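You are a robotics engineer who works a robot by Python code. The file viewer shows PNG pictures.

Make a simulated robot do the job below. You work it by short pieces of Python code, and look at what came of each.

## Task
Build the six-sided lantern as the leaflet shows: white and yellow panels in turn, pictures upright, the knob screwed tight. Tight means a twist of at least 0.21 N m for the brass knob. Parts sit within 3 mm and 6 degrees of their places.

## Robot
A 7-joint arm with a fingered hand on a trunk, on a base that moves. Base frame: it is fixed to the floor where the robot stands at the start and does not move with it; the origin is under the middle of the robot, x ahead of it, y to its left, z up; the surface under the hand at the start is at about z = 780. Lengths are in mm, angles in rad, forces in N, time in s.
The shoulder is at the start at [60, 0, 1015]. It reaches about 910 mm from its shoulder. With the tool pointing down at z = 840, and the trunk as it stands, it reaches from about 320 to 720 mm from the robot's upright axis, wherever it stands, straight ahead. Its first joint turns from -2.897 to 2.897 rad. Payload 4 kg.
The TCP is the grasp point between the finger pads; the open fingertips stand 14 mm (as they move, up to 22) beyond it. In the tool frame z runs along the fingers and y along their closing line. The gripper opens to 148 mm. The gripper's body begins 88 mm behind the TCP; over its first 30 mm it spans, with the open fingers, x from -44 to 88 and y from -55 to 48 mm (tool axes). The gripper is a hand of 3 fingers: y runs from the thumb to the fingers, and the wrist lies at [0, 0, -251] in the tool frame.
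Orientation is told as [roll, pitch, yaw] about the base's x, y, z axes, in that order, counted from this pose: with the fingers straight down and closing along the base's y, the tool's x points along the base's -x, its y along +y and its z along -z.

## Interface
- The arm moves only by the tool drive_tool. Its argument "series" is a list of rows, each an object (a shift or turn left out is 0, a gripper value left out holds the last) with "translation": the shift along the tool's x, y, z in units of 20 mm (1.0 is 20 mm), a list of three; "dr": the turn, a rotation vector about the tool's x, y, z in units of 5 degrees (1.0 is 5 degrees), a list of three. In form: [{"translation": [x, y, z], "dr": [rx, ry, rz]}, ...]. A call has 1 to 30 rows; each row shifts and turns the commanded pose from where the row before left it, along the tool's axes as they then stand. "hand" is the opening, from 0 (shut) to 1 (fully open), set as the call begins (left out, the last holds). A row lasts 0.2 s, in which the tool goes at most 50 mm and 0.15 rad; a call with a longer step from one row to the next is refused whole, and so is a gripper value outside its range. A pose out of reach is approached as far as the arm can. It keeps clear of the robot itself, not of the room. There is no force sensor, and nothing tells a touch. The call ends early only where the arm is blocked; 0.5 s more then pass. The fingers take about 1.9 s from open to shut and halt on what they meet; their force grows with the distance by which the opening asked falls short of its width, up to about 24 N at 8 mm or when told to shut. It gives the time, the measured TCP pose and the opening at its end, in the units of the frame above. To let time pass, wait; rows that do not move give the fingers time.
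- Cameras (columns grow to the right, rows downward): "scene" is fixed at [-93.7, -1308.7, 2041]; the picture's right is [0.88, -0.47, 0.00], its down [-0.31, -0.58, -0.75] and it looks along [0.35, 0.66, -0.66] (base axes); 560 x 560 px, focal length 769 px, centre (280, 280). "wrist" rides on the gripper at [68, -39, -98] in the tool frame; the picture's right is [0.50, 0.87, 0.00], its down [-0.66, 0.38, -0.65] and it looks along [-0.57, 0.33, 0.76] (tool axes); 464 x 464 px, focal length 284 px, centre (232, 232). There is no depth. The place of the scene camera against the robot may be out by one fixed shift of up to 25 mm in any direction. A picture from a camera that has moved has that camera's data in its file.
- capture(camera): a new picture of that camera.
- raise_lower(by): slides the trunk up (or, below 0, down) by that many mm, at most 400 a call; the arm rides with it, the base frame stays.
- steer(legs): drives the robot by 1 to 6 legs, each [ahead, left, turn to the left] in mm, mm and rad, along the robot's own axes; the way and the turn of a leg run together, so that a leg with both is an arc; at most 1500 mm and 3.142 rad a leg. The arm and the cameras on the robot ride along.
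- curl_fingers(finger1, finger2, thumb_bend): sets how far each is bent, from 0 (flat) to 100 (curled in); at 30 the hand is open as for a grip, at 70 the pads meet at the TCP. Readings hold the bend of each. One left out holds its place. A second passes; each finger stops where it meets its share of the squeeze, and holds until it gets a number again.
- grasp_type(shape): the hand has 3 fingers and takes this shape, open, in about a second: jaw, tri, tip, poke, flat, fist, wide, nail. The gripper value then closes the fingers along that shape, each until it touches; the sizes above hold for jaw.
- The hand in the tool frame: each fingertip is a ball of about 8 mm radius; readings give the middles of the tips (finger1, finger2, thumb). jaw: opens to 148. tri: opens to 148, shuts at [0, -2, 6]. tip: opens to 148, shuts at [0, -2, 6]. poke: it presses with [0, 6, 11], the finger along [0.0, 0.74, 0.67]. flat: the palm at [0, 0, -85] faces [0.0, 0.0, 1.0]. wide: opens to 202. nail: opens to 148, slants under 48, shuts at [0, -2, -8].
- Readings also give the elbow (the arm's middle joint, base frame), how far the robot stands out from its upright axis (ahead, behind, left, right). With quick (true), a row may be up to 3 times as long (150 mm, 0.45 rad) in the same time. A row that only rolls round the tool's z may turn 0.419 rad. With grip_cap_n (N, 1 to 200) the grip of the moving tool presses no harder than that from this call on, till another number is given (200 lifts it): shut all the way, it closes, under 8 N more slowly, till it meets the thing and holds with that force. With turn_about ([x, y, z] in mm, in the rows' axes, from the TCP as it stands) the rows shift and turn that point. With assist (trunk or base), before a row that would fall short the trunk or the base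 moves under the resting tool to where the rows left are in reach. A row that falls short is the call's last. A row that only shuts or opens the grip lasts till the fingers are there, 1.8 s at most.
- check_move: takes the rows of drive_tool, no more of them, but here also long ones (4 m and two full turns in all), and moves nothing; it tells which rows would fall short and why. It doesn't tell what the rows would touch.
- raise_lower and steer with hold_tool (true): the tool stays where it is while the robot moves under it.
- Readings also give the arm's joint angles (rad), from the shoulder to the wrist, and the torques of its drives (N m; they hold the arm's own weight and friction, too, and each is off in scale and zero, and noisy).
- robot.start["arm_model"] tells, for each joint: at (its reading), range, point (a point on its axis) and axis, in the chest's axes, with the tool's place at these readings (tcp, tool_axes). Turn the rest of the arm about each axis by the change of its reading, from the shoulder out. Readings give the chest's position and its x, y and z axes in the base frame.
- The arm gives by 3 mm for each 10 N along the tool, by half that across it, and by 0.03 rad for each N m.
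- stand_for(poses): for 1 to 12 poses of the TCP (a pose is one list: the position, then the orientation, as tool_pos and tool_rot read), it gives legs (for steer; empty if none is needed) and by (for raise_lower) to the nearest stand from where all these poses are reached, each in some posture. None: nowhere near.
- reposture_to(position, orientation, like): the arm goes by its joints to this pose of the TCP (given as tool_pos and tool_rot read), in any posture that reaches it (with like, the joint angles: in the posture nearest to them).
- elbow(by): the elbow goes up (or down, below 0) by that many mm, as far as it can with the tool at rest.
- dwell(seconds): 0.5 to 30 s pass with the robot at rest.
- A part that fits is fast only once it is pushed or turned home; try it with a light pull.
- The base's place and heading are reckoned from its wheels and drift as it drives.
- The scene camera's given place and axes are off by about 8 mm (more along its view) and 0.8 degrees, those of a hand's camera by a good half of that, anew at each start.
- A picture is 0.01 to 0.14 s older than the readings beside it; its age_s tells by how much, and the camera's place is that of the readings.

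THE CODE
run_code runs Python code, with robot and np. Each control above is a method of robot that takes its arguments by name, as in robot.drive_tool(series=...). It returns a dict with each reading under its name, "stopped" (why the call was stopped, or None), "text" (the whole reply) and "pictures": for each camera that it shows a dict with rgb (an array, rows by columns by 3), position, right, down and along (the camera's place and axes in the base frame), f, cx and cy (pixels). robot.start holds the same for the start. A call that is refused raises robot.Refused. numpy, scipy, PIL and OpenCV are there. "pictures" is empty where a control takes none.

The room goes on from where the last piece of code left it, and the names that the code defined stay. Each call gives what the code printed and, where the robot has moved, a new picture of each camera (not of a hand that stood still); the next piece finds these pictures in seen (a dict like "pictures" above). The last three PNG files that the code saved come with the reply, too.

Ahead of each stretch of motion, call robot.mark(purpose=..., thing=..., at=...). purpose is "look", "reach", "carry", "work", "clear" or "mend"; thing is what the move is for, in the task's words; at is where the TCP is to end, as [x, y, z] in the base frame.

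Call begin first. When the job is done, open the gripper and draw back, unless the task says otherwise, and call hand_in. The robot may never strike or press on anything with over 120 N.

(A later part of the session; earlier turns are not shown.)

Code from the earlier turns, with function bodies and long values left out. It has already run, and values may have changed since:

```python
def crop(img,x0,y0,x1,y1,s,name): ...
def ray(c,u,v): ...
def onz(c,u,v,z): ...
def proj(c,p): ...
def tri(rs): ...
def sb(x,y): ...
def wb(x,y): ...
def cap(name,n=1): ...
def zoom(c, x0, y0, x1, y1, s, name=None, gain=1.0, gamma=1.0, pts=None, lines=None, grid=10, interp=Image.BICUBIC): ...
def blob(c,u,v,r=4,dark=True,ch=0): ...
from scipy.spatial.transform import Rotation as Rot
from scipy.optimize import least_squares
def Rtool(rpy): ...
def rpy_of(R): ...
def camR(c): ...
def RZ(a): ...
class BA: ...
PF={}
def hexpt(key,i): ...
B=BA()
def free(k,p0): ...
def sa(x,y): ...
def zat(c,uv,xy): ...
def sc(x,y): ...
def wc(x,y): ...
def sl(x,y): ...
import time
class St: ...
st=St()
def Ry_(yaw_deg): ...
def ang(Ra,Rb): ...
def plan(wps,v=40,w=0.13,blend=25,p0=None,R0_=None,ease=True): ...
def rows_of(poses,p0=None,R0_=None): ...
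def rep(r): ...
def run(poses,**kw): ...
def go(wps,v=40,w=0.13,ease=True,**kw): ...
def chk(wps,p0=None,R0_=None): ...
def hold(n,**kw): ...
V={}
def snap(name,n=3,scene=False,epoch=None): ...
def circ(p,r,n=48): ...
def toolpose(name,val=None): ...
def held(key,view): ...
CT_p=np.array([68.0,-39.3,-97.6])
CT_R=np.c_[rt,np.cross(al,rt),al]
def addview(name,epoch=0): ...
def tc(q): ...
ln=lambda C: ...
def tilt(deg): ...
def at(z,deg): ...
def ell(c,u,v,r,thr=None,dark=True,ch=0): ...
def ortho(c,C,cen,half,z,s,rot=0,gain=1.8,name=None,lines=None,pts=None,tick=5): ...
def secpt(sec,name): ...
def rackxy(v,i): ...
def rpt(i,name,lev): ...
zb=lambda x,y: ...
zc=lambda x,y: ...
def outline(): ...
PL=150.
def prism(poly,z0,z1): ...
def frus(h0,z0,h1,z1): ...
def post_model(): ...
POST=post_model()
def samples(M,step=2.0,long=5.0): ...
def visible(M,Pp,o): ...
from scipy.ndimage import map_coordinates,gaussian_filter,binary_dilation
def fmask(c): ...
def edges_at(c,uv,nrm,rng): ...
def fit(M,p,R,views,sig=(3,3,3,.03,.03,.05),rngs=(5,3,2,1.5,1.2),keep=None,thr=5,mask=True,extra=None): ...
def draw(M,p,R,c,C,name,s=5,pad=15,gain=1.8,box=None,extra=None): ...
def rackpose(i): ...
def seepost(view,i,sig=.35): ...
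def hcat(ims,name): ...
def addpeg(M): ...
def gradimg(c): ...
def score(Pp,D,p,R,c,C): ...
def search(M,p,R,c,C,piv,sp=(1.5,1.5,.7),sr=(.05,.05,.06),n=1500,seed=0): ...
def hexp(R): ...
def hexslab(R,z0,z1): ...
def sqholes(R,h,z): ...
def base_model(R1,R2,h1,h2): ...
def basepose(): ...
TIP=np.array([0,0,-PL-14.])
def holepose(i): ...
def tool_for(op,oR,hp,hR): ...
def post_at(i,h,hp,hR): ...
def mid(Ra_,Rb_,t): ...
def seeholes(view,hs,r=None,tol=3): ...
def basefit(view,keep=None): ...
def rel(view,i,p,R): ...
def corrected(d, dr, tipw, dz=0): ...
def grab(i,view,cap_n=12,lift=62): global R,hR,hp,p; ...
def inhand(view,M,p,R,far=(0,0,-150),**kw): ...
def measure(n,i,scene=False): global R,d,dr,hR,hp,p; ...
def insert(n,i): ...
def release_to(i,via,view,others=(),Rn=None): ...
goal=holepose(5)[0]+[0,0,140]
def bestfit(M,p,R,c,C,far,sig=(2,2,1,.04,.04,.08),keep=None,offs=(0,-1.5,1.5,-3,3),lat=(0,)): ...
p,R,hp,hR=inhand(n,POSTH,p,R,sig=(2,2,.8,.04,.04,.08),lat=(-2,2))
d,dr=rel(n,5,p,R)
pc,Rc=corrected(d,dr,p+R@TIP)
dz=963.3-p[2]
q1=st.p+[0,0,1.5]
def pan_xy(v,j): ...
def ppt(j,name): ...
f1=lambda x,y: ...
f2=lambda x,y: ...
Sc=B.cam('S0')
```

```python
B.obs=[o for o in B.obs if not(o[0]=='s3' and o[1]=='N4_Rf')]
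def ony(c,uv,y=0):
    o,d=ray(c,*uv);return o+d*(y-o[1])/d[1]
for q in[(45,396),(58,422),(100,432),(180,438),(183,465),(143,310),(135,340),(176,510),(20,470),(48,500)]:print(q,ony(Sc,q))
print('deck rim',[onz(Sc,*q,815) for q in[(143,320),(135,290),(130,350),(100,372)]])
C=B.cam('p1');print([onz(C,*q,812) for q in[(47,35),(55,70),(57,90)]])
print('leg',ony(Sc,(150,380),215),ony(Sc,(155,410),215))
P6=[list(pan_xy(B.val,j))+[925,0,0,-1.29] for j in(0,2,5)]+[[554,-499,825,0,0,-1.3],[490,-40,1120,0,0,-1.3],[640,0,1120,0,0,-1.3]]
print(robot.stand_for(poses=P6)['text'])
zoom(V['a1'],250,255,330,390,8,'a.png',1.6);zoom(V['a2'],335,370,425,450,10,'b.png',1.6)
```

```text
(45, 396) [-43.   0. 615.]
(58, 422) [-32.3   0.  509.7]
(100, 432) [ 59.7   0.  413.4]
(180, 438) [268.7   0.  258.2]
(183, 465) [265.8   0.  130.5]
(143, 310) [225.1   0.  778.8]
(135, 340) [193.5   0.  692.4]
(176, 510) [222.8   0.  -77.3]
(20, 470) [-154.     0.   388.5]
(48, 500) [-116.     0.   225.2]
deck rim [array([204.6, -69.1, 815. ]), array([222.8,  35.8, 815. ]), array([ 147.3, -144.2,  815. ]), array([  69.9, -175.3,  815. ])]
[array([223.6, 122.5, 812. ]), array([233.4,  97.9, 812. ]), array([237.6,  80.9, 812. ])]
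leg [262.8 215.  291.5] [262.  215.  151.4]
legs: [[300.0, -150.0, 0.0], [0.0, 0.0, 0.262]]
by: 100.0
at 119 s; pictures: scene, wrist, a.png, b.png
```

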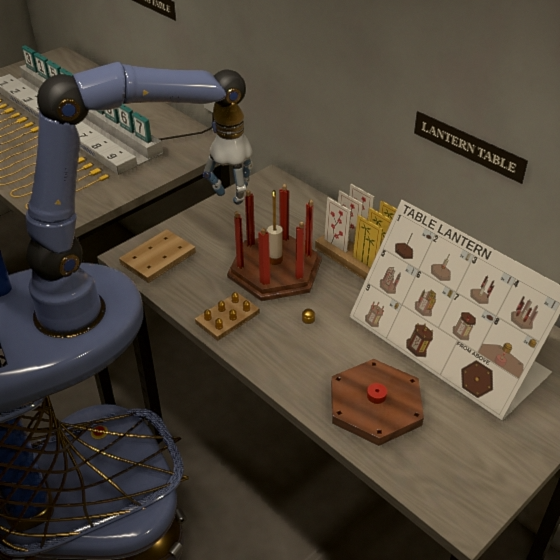

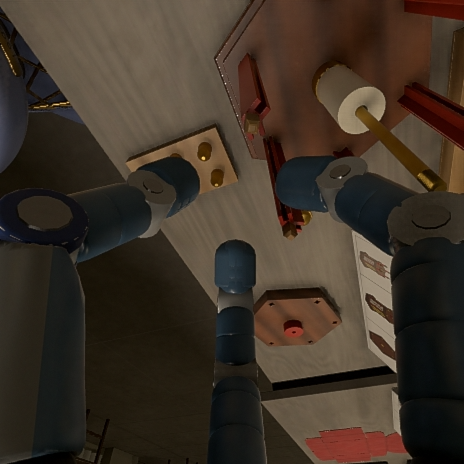

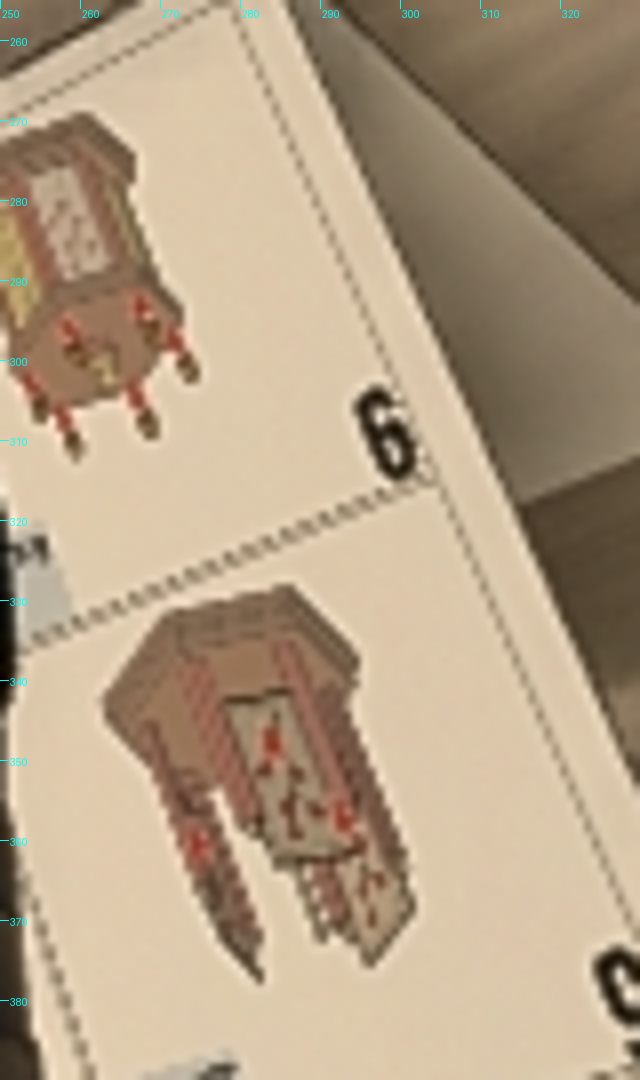

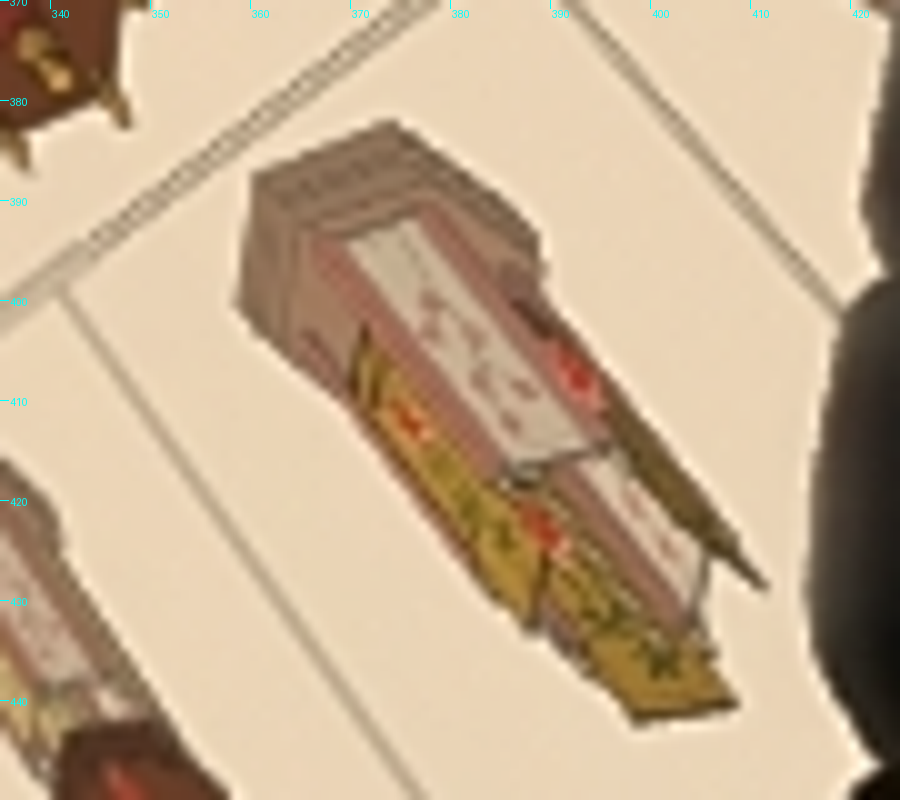

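```python
robot.mark(purpose='reach',thing='white panel',at=[738,-32,925])
print(st.last['trunk travel left (down, up)'])
r=robot.raise_lower(by=138);print(r['text'])
sc1=cap('scene',3);zoom(sc1,0,150,260,500,3,'a.png',1.6,.8)
```

```text
[-450.0, 140.0]
time_s: 121.3
tool_pos: [469.8, -11.3, 1184.9]
tool_rot: [-0.003, 0.002, -2.188]
gripper_width: 36.6
shape: jaw
bend: [60.0, 60.0, 60.0]
fingertips: [[22.9, 12.3, 5.9], [-22.4, 13.1, 6.2], [-0.2, -26.6, 6.0]]
joint angles: [-0.347, 0.168, -0.428, 1.662, 0.073, 1.33, 0.525]
joint torques: [-0.48, -9.8, -0.55, -6.68, -0.06, 0.15, 0.11]
elbow: [147.4, 14.7, 1479.7]
trunk travel left (down, up): [-588.0, 2.0]
robot x, y, heading: [-0.6, -0.2, -0.001]
stands out: [535.0, 285.0, 310.0, 261.0]
chest position: [0.1, 1.4, 1152.2]
chest axes: [[1.0, 0.0, -0.0001], [0.0, 1.0, -0.0001], [0.0001, 0.0001, 1.0]]
at 121 s; pictures: scene, wrist, a.png
```

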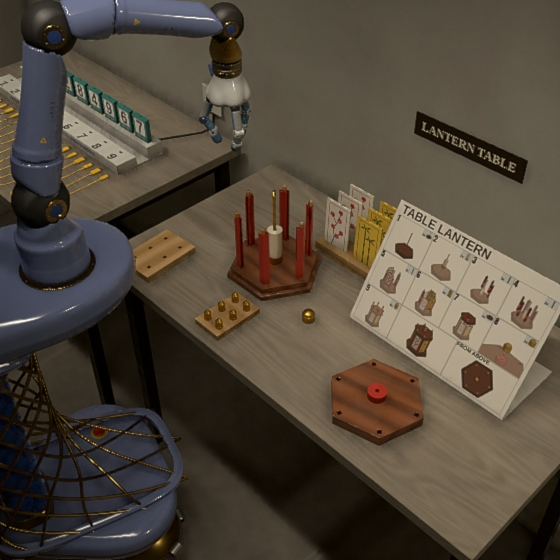

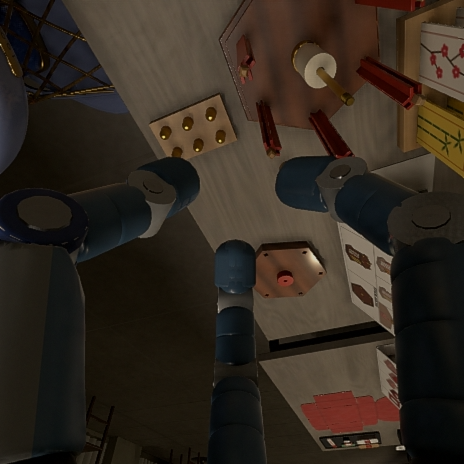

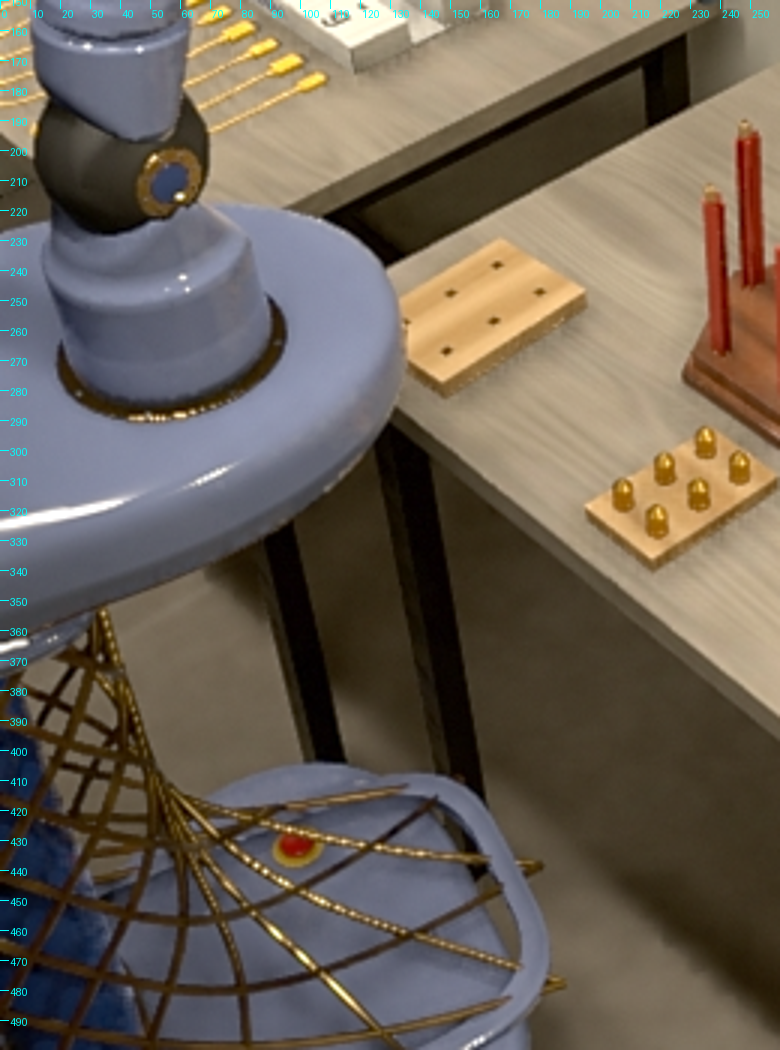

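```python
st.last=r;st.log.append({k:v for k,v in r.items() if k not in('pictures','text')});st.p=st.p+[0,0,137]
c=snap('w2');addview('w2')
r=robot.steer(legs=[[166,-238,0]]);print(r['text'])
st.last=r;st.log.append({k:v for k,v in r.items() if k not in('pictures','text')})
c=snap('x1',scene=True)
```

```text
time_s: 123.5
tool_pos: [633.0, -246.7, 1185.8]
tool_rot: [-0.001, 0.003, -2.183]
gripper_width: 36.6
shape: jaw
bend: [60.0, 60.0, 60.0]
fingertips: [[22.9, 12.3, 5.9], [-22.4, 13.1, 6.2], [-0.2, -26.6, 6.0]]
joint angles: [-0.347, 0.168, -0.428, 1.66, 0.073, 1.33, 0.525]
joint torques: [-0.36, -9.38, -0.49, -6.46, 0.08, 0.11, 0.04]
elbow: [312.7, -221.6, 1477.9]
trunk travel left (down, up): [-588.0, 2.0]
robot x, y, heading: [163.8, -238.8, 0.007]
stands out: [535.0, 320.0, 310.0, 293.0]
chest position: [161.6, -239.2, 1152.1]
chest axes: [[1.0, 0.0057, -0.0003], [-0.0057, 1.0, 0.0003], [0.0003, -0.0003, 1.0]]
at 123 s; pictures: scene, wrist
```

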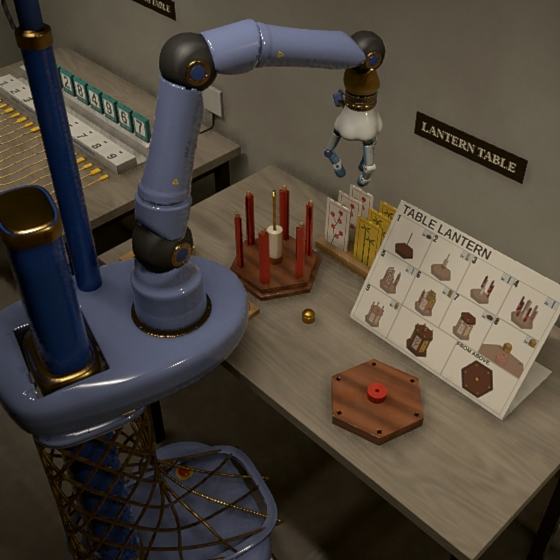

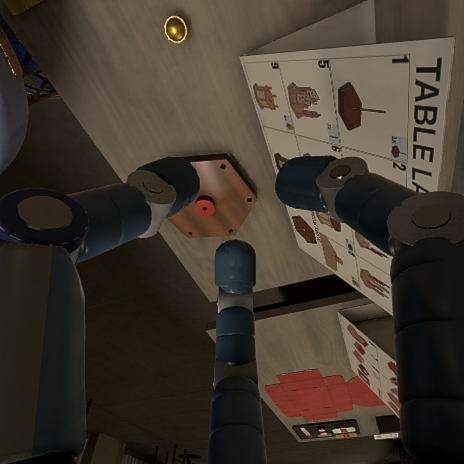

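```python
G=np.zeros(3)
def toG(p,R): Z=RZ(G[2]);return Z@np.array(p,float)+[G[0],G[1],0],Z@R
def rep(r):
    st.last=r; st.log.append({k:v for k,v in r.items() if k not in('pictures','text')})
    pm,Rm=toG(r['tool_pos'],Rtool(r['tool_rot']))
    print('t',r['time_s'],'pos',pm.round(1),'rpy',np.degrees(rpy_of(Rm)).round(1),'err',(pm-st.p).round(1),'deg',np.degrees(Rot.from_matrix(Rm@st.R.T).as_rotvec()).round(2).tolist(),'w',r['gripper_width'],'stopped',r['stopped'])
    print('   q',r['joint angles'],'tq',r['joint torques'],'chestz',r['chest position'][2])
EPOCH=1
def addview(name,epoch=None):
    epoch=EPOCH if epoch is None else epoch
    c=V[name]; p,R=c['tool']; Rc=camR(c)@CT_R.T; pc=c['position']-Rc@CT_p
    Rm=Rot.from_matrix([R,Rc]).mean().as_matrix(); pm=(p+pc)/2
    pm,Rm=toG(pm,Rm);c['toolm']=(pm,Rm)
    B.views[name]=dict(c=c,kind='W',R=Rm@CT_R,p=pm+Rm@CT_p,epoch=epoch); B.add('v_'+name,np.zeros(6),[.4,.4,.4,.0016,.0016,.0016])
B.add('E1',[0,0,0],[15,15,.02]);addview('x1')
st.p=V['x1']['toolm'][0].copy();st.R=Ry_(-125+np.degrees(0.0025))
c=V['x1'];C=B.cam('x1')
print([proj(C,B.pt('l%d'%i)) for i in range(6)],proj(C,B.pt('lboss')))
zoom(c,160,140,270,250,8,'a.png',1.8,pts=[proj(C,B.pt('l%d'%i)) for i in range(6)])
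Rp=Ry_(-74)
go([([640,-70,1110],Rp)],v=42)
c=snap('x2');addview('x2');C=B.cam('x2')
ln=[proj(C,np.array([B.pt(ppt(j,n)) for n in('Ls','Lf','Rf','Rs')])) for j in range(6)]+[proj(C,np.array([B.pt('h%d'%i),B.pt('h%d'%i)+[0,0,164]])) for i in(1,2)]
zoom(c,0,0,464,464,2,'b.png',1.8,lines=ln,grid=50)
```

```text
[array([249.9, 200.4]), array([223.2, 166.9]), array([174.8, 170.8]), array([161.5, 206.8]), array([190.4, 234.1]), array([231. , 231.4])] [204.6 208.9]
t 126.1 pos [ 641.5  -70.9 1110.7] rpy [  0.1  -0.1 -74.4] err [ 1.5 -0.9  0.7] deg [-0.04, -0.07, -0.43] w 36.6 stopped None
   q [-0.506, 0.321, -0.162, 1.67, 0.056, 1.152, 0.063] tq [-0.24, -12.19, -0.44, -6.15, -0.01, 0.09, 0.09] chestz 1152.6
at 126 s; pictures: scene, wrist, a.png, b.png
```

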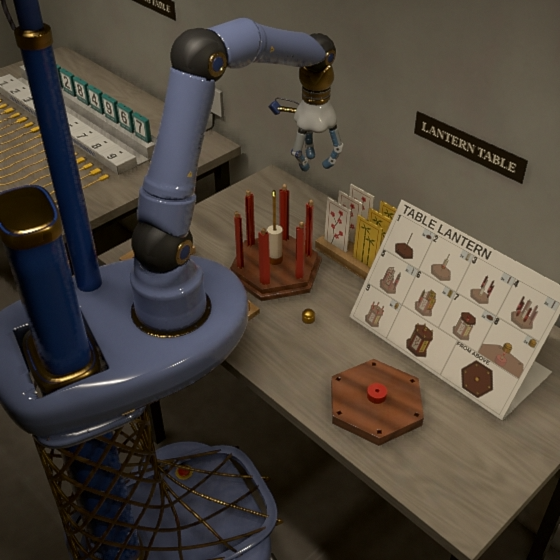

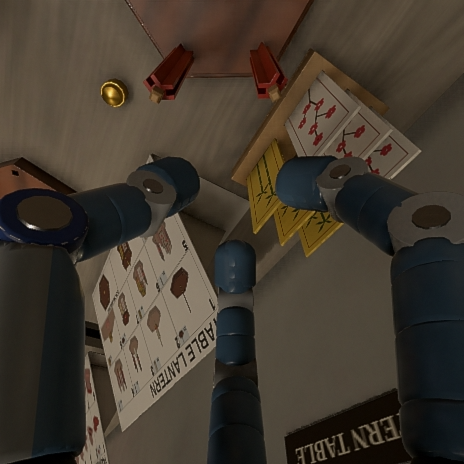

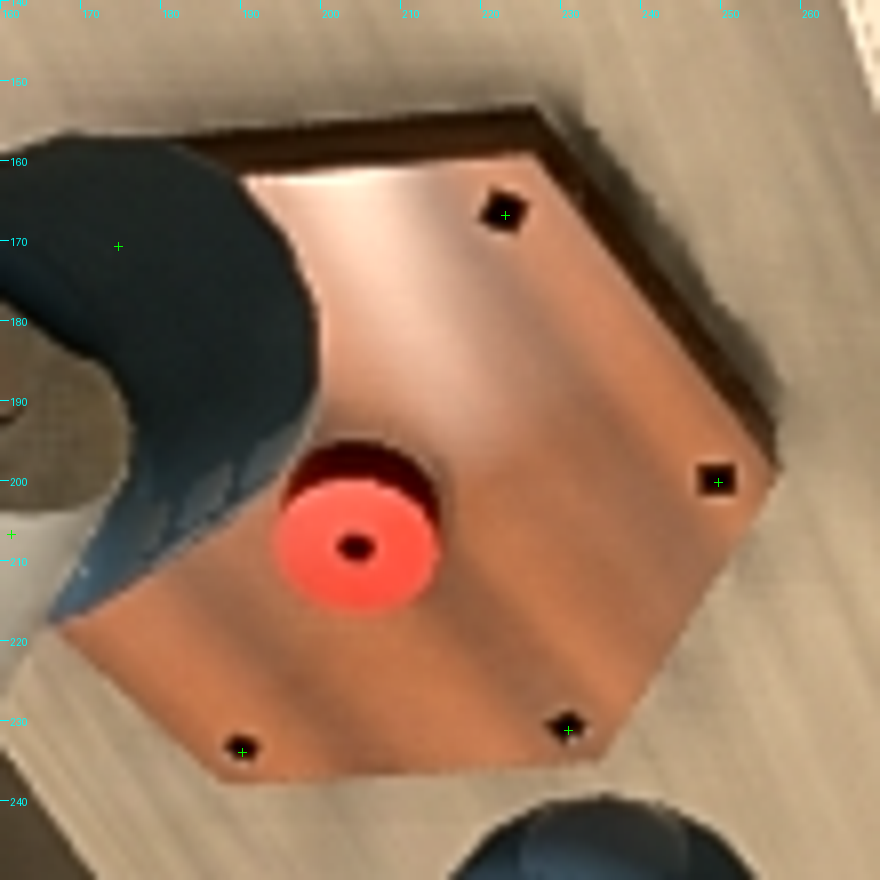

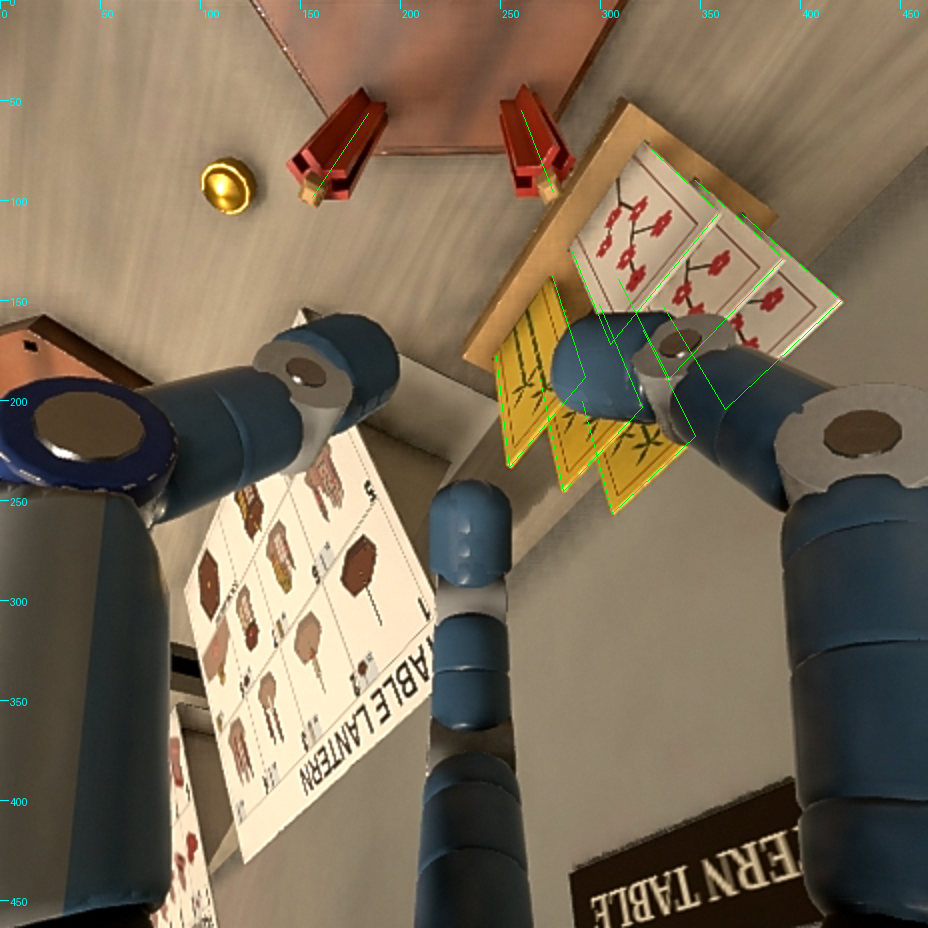

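```python
c=V['x1'];C=B.cam('x1')
for i in(0,1,4,5):B.see('x1','l%d'%i,ell(c,*proj(C,B.pt('l%d'%i)),4.5),.3)
B.see('x1','lboss',ell(c,*proj(C,B.pt('lboss')),4),.4)
for i in range(6):
    B.add('pt%d'%i,[0,0],.6);PF['t%d'%i]=(lambda i:lambda v:PF['h%d'%i](v)+np.r_[v['pt%d'%i],150.])(i)
def seeplaced(view,i,sig=.4,add=True):
    c=V[view];C=B.cam(view);q,Q=holepose(i)
    p,R,inf=fit(POST,q+[0,0,150],Q,[(c,C)],sig=(2,2,.7,.008,.008,.05),rngs=(4,3,2,1.5,1.2))
    if add:B.see(view,'t%d'%i,proj(C,p),sig);B.see(view,'h%d'%i,proj(C,p+R@[0,0,-PL]),sig*1.5)
    print(view,'post',i,'top off',(p-q-[0,0,150]).round(1),'rot',np.degrees(Rot.from_matrix(R@Q.T).as_rotvec()).round(1),inf['n'],inf['rms']);return p,R
for i in(1,2):seeplaced('x2',i)
for i in(5,):seeplaced('w1',i);seeplaced('w2',i)
seeplaced('w2',2)
PW,PT,PH=76.8,3.0,149.
def panel_model(H=PH,frame=True):
    T,E=prism(np.array([[PW/2,PT/2],[-PW/2,PT/2],[-PW/2,-PT/2],[PW/2,-PT/2]]),-H,0)
    for z in(0,-H):T+=[(np.array([PW/2,PT/2,z]),np.array([-PW/2,PT/2,z]),np.array([-PW/2,-PT/2,z])),(np.array([PW/2,PT/2,z]),np.array([PW/2,-PT/2,z]),np.array([-PW/2,-PT/2,z]))]
    return dict(T=np.array(T),E=np.array(E))
PAN=panel_model()
def panpose(j):
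    a,b=B.pt(ppt(j,'Lf')),B.pt(ppt(j,'Rb'));return (a+b)/2,RZ(B.val['prack'][2]-np.pi/2)
B.solve();B.show('E1','W','pt1','pt2','pt5')
print([panpose(j)[0] for j in range(6)])
def absorbE():
    global G
    e=B.val['E%d'%EPOCH].copy();Z=RZ(e[2]);t=np.r_[e[:2],0]
    for v in B.views.values():
        if v['epoch']==EPOCH: v['p']=Z@v['p']+t;v['R']=Z@v['R']
    G=np.r_[(Z@np.r_[G[:2],0]+t)[:2],G[2]+e[2]];st.p=Z@st.p+t;st.R=Z@st.R;B.add('E%d'%EPOCH,[0,0,0],[4,4,.006])
absorbE()
q,Q=panpose(0);Rp=Ry_(np.degrees(B.val['prack'][2])-90+0.3)
go([(np.r_[q[:2]-[15,8],1010],Rp),(np.r_[q[:2],968],Rp,25)],v=40,hand=0.16)
c=snap('y1');addview('y1');C=B.cam('y1')
draw(PAN,q,Q,c,C,'a.png',4,pad=40);print(st.last['fingertips'])
```

```text
x2 post 1 top off [-1.  -0.5 -0.3] rot [ 0.1  0.1 -1.1] [284] 0.55
x2 post 2 top off [-0.7 -0.4 -0.2] rot [0.  0.1 0.4] [314] 0.59
w1 post 5 top off [0.2 0.5 0.2] rot [0.2 0.1 0.5] [185] 0.54
w2 post 5 top off [-0.5 -0.2 -0.3] rot [ 0.3 -0.1 -0.2] [205] 0.56
w2 post 2 top off [-0.  -0.5 -0.4] rot [ 0.1  0.1 -0.6] [285] 0.58
rms 0.32 bad: [('p1', 'P1__tip', [1.3, 0.3])]
E1 [0.8386, 0.5746, -0.0007] +- [0.7789, 1.661, 0.0025]
W [-1.9809, -0.3121, 7.7627, -0.001, 0.0004, -0.0054] +- [0.2485, 0.6005, 0.6061, 0.0008, 0.0009, 0.0009]
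pt1 [-0.0255, -0.1352] +- [0.3669, 0.3911]
pt2 [0.1307, -0.2168] +- [0.3412, 0.3297]
pt5 [-0.0082, -0.1251] +- [0.3087, 0.3076]
[array([738.2, -32.1, 933.9]), array([778.6, -20.7, 933.9]), array([819.3,  -9.1, 933.9]), array([ 766.4, -127.8,  933.9]), array([ 806. , -116.6,  933.9]), array([ 846.3, -105. ,  933.9])]
t 128.0 pos [737.4 -33.1 969. ] rpy [ -0.1  -0.1 -74. ] err [-0.8 -0.9  1. ] deg [-0.07, 0.04, -0.22] w 22.0 stopped None
   q [-0.45, 0.785, -0.124, 1.365, 0.103, 1.0, 0.031] tq [-0.26, -16.54, -0.5, -6.05, 0.01, 0.01, 0.07] chestz 1152.7
[[17.3, 10.0, 5.7], [-17.1, 10.1, 5.9], [-0.2, -20.4, 6.7]]
at 128 s; pictures: scene, wrist, a.png
```

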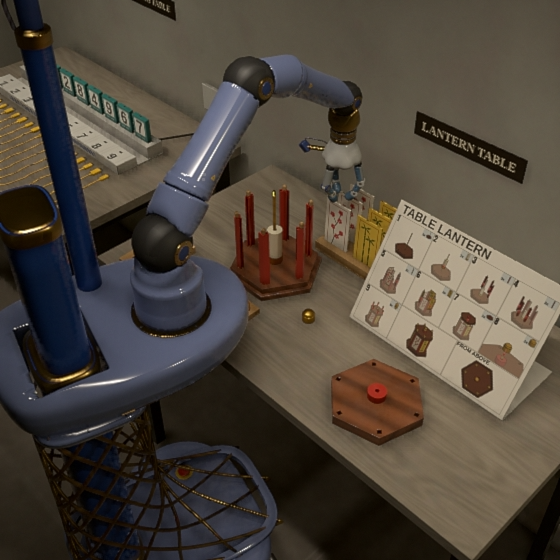

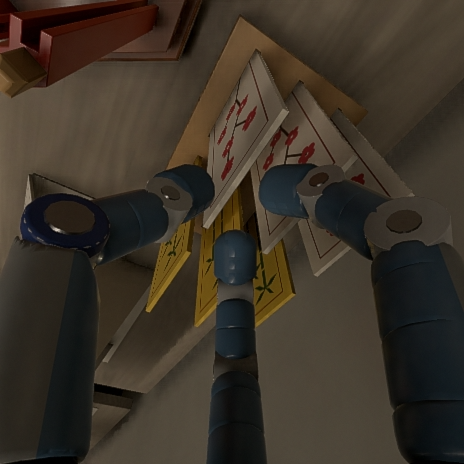

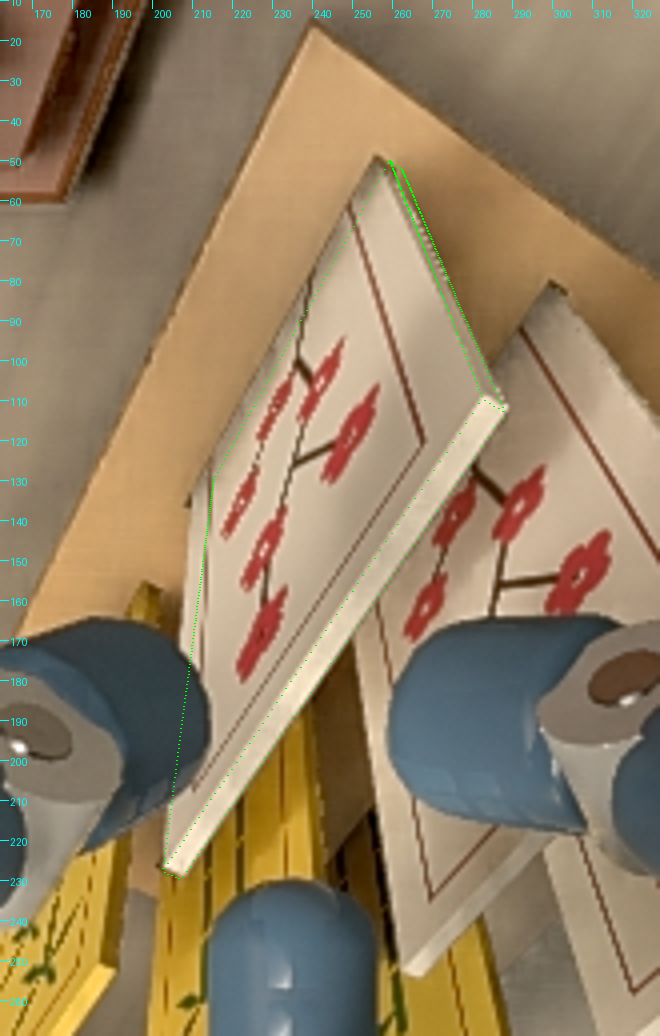

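```python
def pantop(view,j,sig=(2,2,.5,.02,.005,.015)):
    c=V[view];C=B.cam(view);q,Q=panpose(j)
    Q=Rot.from_rotvec(Q[:,0]*np.radians(-1.1)).as_matrix()@Q
    p,R,inf=fit(PAN,q,Q,[(c,C)],sig=(2,2,.5,.01,.01,.015),keep=lambda A,W:A[:,2]>-110,rngs=(4,3,2,1.5,1.2))
    print(view,'panel',j,p,np.degrees(Rot.from_matrix(Q.T@R).as_rotvec()).round(1),inf);return p,R
p,R=pantop('y1',0);draw(PAN,p,R,V['y1'],B.cam('y1'),'a.png',4,pad=30)
def pgrab(view,cap_n=10,depth=8):
    global hp,hR
    g=p+R@[0,0,-14];off=np.clip((toolpose(view)[0]-st.p)[:2]*.6,-.8,.8);xy=g[:2]+st.R[:2,1]*3.0-off
    go([(np.r_[xy,952],st.R),(np.r_[xy,934-depth],st.R,12)],v=18)
    r=hold(1,hand=0.0,grip_cap_n=cap_n);print(r['fingertips'])
    robot.mark(purpose='carry',thing=what,at=list(map(float,goal)))
    go([(st.p+[0,0,28],st.R,10),(st.p+[0,0,50],st.R,20)]);print(st.last['fingertips'])
    n=view+'L';c=snap(n,scene=True);addview(n)
    return n
def slotpose(k):
    a,b=B.pt('h%d'%k),B.pt('h%d'%((k+1)%6));ang_=B.val['base'][4]+np.pi/6+k*np.pi/3
    return (a+b)/2,RZ(ang_+np.pi/2)   # panel y points inward
what='white panel';goal=slotpose(5)[0]+[0,0,141]
n=pgrab('y1');c=V[n];C=B.cam(n)
draw(PAN,p+[0,0,50],R,c,C,'b.png',4,pad=40)
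```

```text
y1 panel 0 [737.9 -31.6 934.1] [-1.1  0.3  0. ] {'n': [86], 'rms': 0.58, 'sd': [0.14, 0.09, 0.38, 0.12, 0.22, 0.15]}
t 129.4 pos [741.7 -28.7 927.1] rpy [ -0.1  -0.1 -74. ] err [0.8 1.8 1.1] deg [-0.07, 0.04, -0.22] w 22.0 stopped None
   q [-0.445, 0.864, -0.115, 1.356, 0.108, 0.93, 0.031] tq [-0.18, -17.96, -0.59, -5.46, 0.0, 0.01, 0.07] chestz 1152.7
t 130.7 pos [741.5 -28.8 927. ] rpy [ -0.1  -0.1 -74. ] err [0.6 1.7 1. ] deg [-0.07, 0.04, -0.22] w 1.6 stopped None
   q [-0.445, 0.864, -0.115, 1.358, 0.108, 0.929, 0.031] tq [-0.38, -17.76, -0.65, -5.96, 0.0, 0.07, 0.1] chestz 1152.6
[[7.0, 5.7, 5.8], [-6.7, 5.9, 5.2], [0.0, -9.5, 5.8]]
t 132.4 pos [741.4 -30.8 977.4] rpy [ -0.1  -0.1 -74. ] err [ 0.5 -0.3  1.4] deg [-0.07, 0.04, -0.22] w 0.0 stopped None
   q [-0.447, 0.784, -0.119, 1.34, 0.098, 1.025, 0.037] tq [0.01, -17.05, -0.61, -6.24, -0.01, 0.17, 0.05] chestz 1152.6
[[5.8, 5.0, 5.4], [-5.4, 5.3, 6.0], [-0.2, -9.2, 6.9]]
at 132 s; pictures: scene, wrist, a.png, b.png
```

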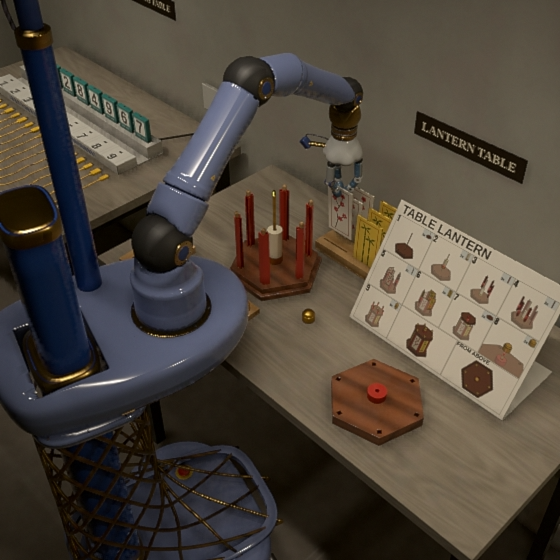

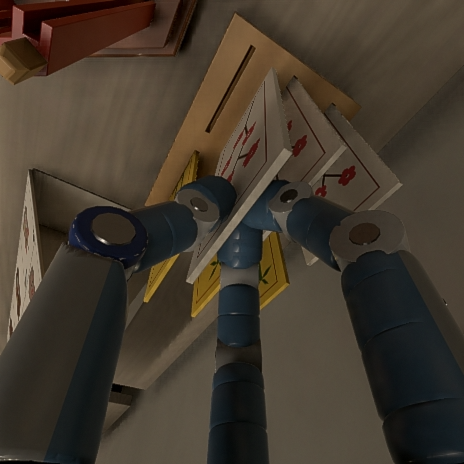

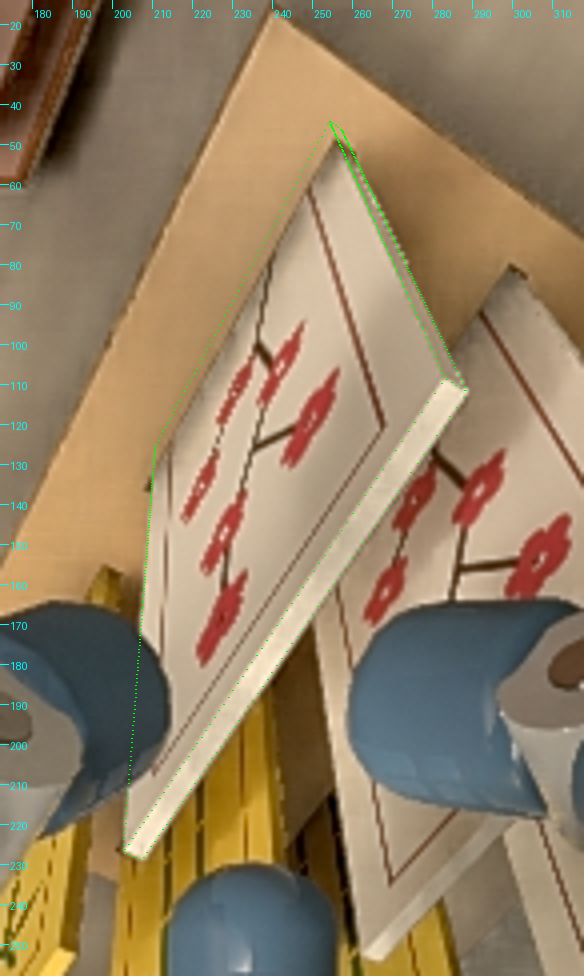

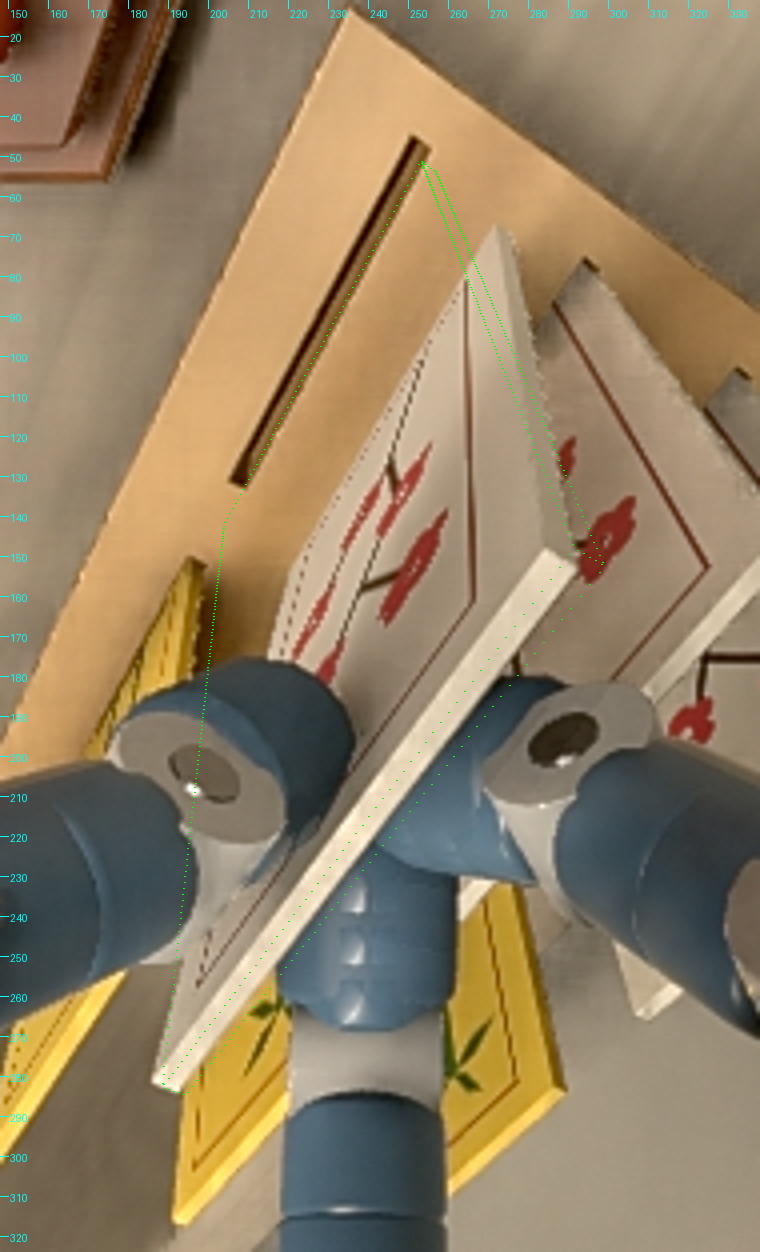

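```python
c=V['y1L'];C=B.cam('y1L')
zf=lambda x,y:(148+x/4,11+y/4)
cl={'TLf':(545,547),'TLb':(580,566),'TRf':(152,1078),'TRb':(180,1095),'BLf':(497,225),'BRf':(288,565),'rTL':(474,600),'rTR':(197,987),'rBL':(466,280)}
def pm(par):
    W,T,H,ix,iz,izb=par
    return {'TLf':[-W/2,-T/2,0],'TLb':[-W/2,T/2,0],'TRf':[W/2,-T/2,0],'TRb':[W/2,T/2,0],'BLf':[-W/2,-T/2,-H],'BRf':[W/2,-T/2,-H],'rTL':[-W/2+ix,-T/2,-iz],'rTR':[W/2-ix,-T/2,-iz],'rBL':[-W/2+ix,-T/2,-H+izb]}
p0_=p+[0,0,50];R0p=R.copy()
def f(x):
    M=pm(x[6:]);Rr=Rot.from_rotvec(x[3:6]).as_matrix()@R0p
    return np.r_[np.concatenate([(proj(C,p0_+x[:3]+Rr@M[k])-zf(*cl[k]))/.6 for k in cl]),(x[6]-76.8)/.3,(x[7]-3)/.3,(x[8]-149)/2,(x[9]-9.4)/.3,(x[10]-7.5)/.3,(x[11]-x[10])/.5,x[2]/1.]
o=least_squares(f,[0,0,0,0,0,0,76.8,3,149,9.4,7.5,7.5]);x=o.x;print(x.round(2),o.fun.round(1))
p=p0_+x[:3];R=Rot.from_rotvec(x[3:6]).as_matrix()@R0p
print(np.degrees(Rot.from_matrix(panpose(0)[1].T@R).as_rotvec()))
draw(PAN,p,R,c,C,'a.png',4,pad=20)
draw(PAN,p,R,V['sy1L'],B.cam('S0'),'b.png',12,pad=10,gain=1.3)
print(p+R@[0,0,-149],panpose(1)[0])
```

```text
[ -0.6  -1.5  -1.2   0.   -0.1   0.   76.7   3.4 148.5   9.5   7.5   7.5] [ 0.2 -0.5 -0.   0.6 -0.2  1.1 -1.1 -1.4 -1.1 -1.1  1.7  0.6  0.7 -0.   0.2  0.4 -0.4  0.5 -0.4  1.2 -0.3  0.3  0.2 -0.1 -1.2]
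[4.8 0.3 0.4]
[749.1 -28.9 834.4] [778.6 -20.7 933.9]
at 132 s; pictures: a.png, b.png
```

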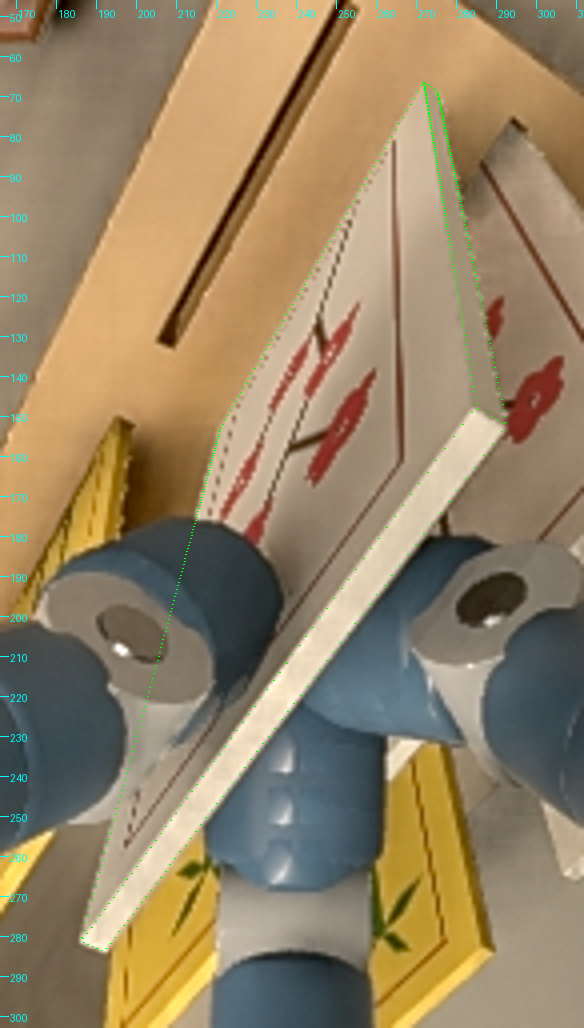

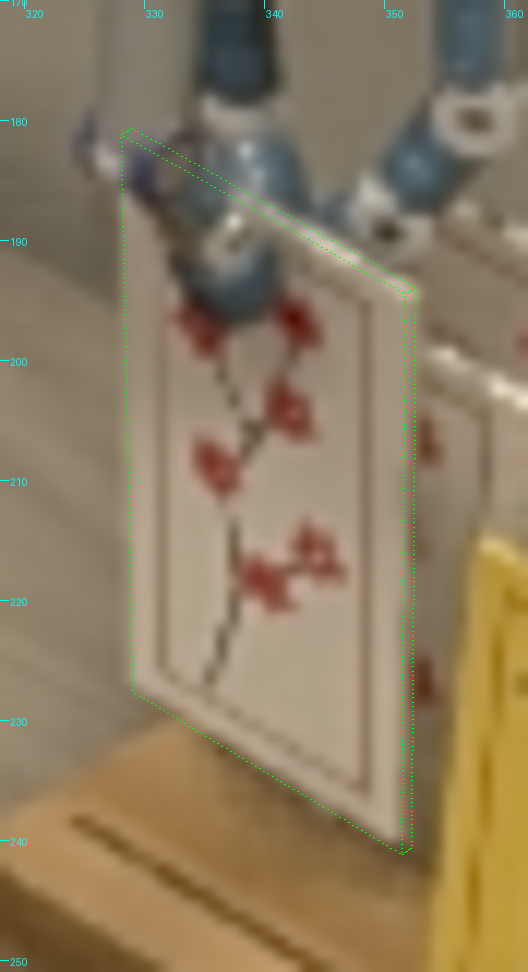

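```python
PW,PT,PH=76.8,3.2,148.8
PAN=panel_model(PH)
fr=np.array([[-PW/2+9.45,-PT/2-.01,-7.5],[PW/2-9.45,-PT/2-.01,-7.5],[PW/2-9.45,-PT/2-.01,-PH+7.5],[-PW/2+9.45,-PT/2-.01,-PH+7.5]])
FRAME=dict(T=PAN['T'],E=np.array([(fr[i],fr[(i+1)%4]) for i in range(4)]))
def ridge_at(c,uv,nrm,rng):
    ts=np.arange(-rng-2,rng+2.01,.25);tan=nrm[:,::-1]*[1,-1];prof=0
    for off in(-1.5,0,1.5):
        Q=uv[:,None]+ts[None,:,None]*nrm[:,None]+off*tan[:,None]-.5
        prof=prof+map_coordinates(c['rgbf'][:,:,1],[Q[...,1],Q[...,0]],order=1,mode='nearest')/3
    prof=gaussian_filter(prof,(0,1.5));g=np.minimum(prof[:,:-16],prof[:,16:])-prof[:,8:-8];tt=ts[8:-8];pr=prof[:,8:-8]
    ism=np.zeros_like(g,bool);ism[:,1:-1]=(pr[:,1:-1]<=pr[:,:-2])&(pr[:,1:-1]<=pr[:,2:]);sc=np.maximum(g,0)*np.exp(-.5*(tt/(rng*.9))**2)*ism
    k=np.clip(sc.argmax(1),1,len(tt)-2);ii=np.arange(len(k));y0,y1,y2=-pr[ii,k-1],-pr[ii,k],-pr[ii,k+1]
    dt=np.clip(.5*(y0-y2)/np.minimum(y0-2*y1+y2,-1e-6),-.5,.5)*.25
    return tt[k]+dt,np.where(sc.max(1)>0,g[ii,k],0)
def pfit(p,R,c,C,sig=(2,2,.8,.04,.04,.05),rngs=(3,2,1.5,1.2),keep=None,info=False):
    gradimg(c);p0,R0_=p.copy(),R.copy();x=np.zeros(6);SS=[(samples(PAN,2,3),edges_at,5),(samples(FRAME,2,3),ridge_at,3)]
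    def pose(x): return p0+x[:3],Rot.from_rotvec(x[3:]).as_matrix()@R0_
    for rng in rngs:
        p,R=pose(x);data=[]
        for (Pp,D),fn,thr in SS:
            ok=visible(PAN,Pp,R.T@(C['position']-p));Wp=p+Pp@R.T
            if keep is not None: ok&=keep(Pp,Wp)
            uv=proj(C,Wp);t=proj(C,Wp+.1*D@R.T)-uv;t/=np.linalg.norm(t,axis=1,keepdims=True);n=t[:,::-1]*[1,-1]
            ok&=(uv>3).all(1)&(uv<461).all(1);iu=np.clip(uv.astype(int),0,463);ok&=~c['fm'][iu[:,1],iu[:,0]];idx=np.where(ok)[0]
            if not len(idx): continue
            d,g=fn(c,uv[idx],n[idx],rng);m=g>thr;idx=idx[m];data.append((Pp[idx],uv[idx]+d[m,None]*n[idx],n[idx],np.minimum(g[m]/15,1)))
        def f(x):
            p,R=pose(x);r=np.concatenate([((proj(C,p+Q@R.T)-t)*n).sum(1)*w/.5 for Q,t,n,w in data]);cs=max(rng/1.5,1.)
            return np.r_[np.sign(r)*cs*np.sqrt(np.log1p((r/cs)**2)),x/np.array(sig)]
        o=least_squares(f,x,x_scale=[1,1,1,.01,.01,.01]);x=o.x
    p,R=pose(x);sc_=sum((w*np.exp(-(((proj(C,p+Q@R.T)-t)*n).sum(1)/.6)**2)).sum() for Q,t,n,w in data)
    return p,R,sc_
def pbest(view,p,R,wide=False,keep=None):
    c=V[view];C=B.cam(view);best=None;pv=p+R@[0,0,-14]
    for a in (np.arange(-8,8.1,1) if wide else np.arange(-2,2.1,1)):
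        for b in((0,-1.5,1.5,-3,3) if wide else(0,-1,1)):
            Q=Rot.from_rotvec(R@np.radians([a,b,0])).as_matrix()
            r=pfit(pv+Q@(p-pv),Q@R,c,C,rngs=(5,3,2,1.2) if wide else (4,2,1.2),keep=keep)
            if best is None or r[2]>best[2]:best=r
    for dy in(-1,1,0):
        for yw in(-1.5,0,1.5):
            q,Rq=best[:2];bt=q+Rq@[0,0,-PH];Q=Rot.from_rotvec(Rq@[dy/150,0,np.radians(yw)]).as_matrix()
            r=pfit(bt+Q@(q-bt),Q@Rq,c,C,keep=keep)
            if r[2]>best[2]:best=r
    p,R,s_=pfit(*best[:2],c,C,rngs=(1.5,1.2),keep=keep);tp,tR=toolpose(view);hp,hR=tR.T@(p-tp),tR.T@R
    print(view,'panel top',p,'hand',hp.round(1),'tilt in hand',np.degrees(Rot.from_matrix(hR@np.diag([-1,1,-1])).as_rotvec()).round(1),'score',round(s_))
    return p,R,hp,hR
t0=time.time();p,R,hp,hR=pbest('y1L',p,R);print(time.time()-t0)
draw(PAN,p,R,c,C,'a.png',4,pad=20)
def pan_at(k,h,hp,hR):
    q,Q=slotpose(k);return tool_for(q+[0,0,150+h+PH],Q,hp,hR)
pe,Re=pan_at(5,7,hp,hR);print(pe,np.degrees(rpy_of(Re)))
wps=[([738,-32,1110],mid(st.R,Re,.6)),([690,-70,1140],Re),([590,-125,1140],Re),([505,-85,1140],Re),(pe+[0,-3,24],Re),(pe+[0,0,14],Re,15)]
chk([w[:2] for w in wps]+[(pe-[0,0,160],Re)])
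```

```text
y1L panel top [736.7 -33.1 984. ] hand [-0.5 -3.6 -7.2] tilt in hand [-4.9  0.5 -0.5] score 211
4.068819999694824
[ 494.6  -41.2 1111.6] [ -4.9  -0.5 -73.6]
every row is in reach
fingertips at the last pose, as now bent (base frame): [[497.0, -33.0, 946.0], [500.0, -45.0, 947.0], [485.0, -43.0, 947.0]]
at 132 s; pictures: scene, wrist, a.png
```

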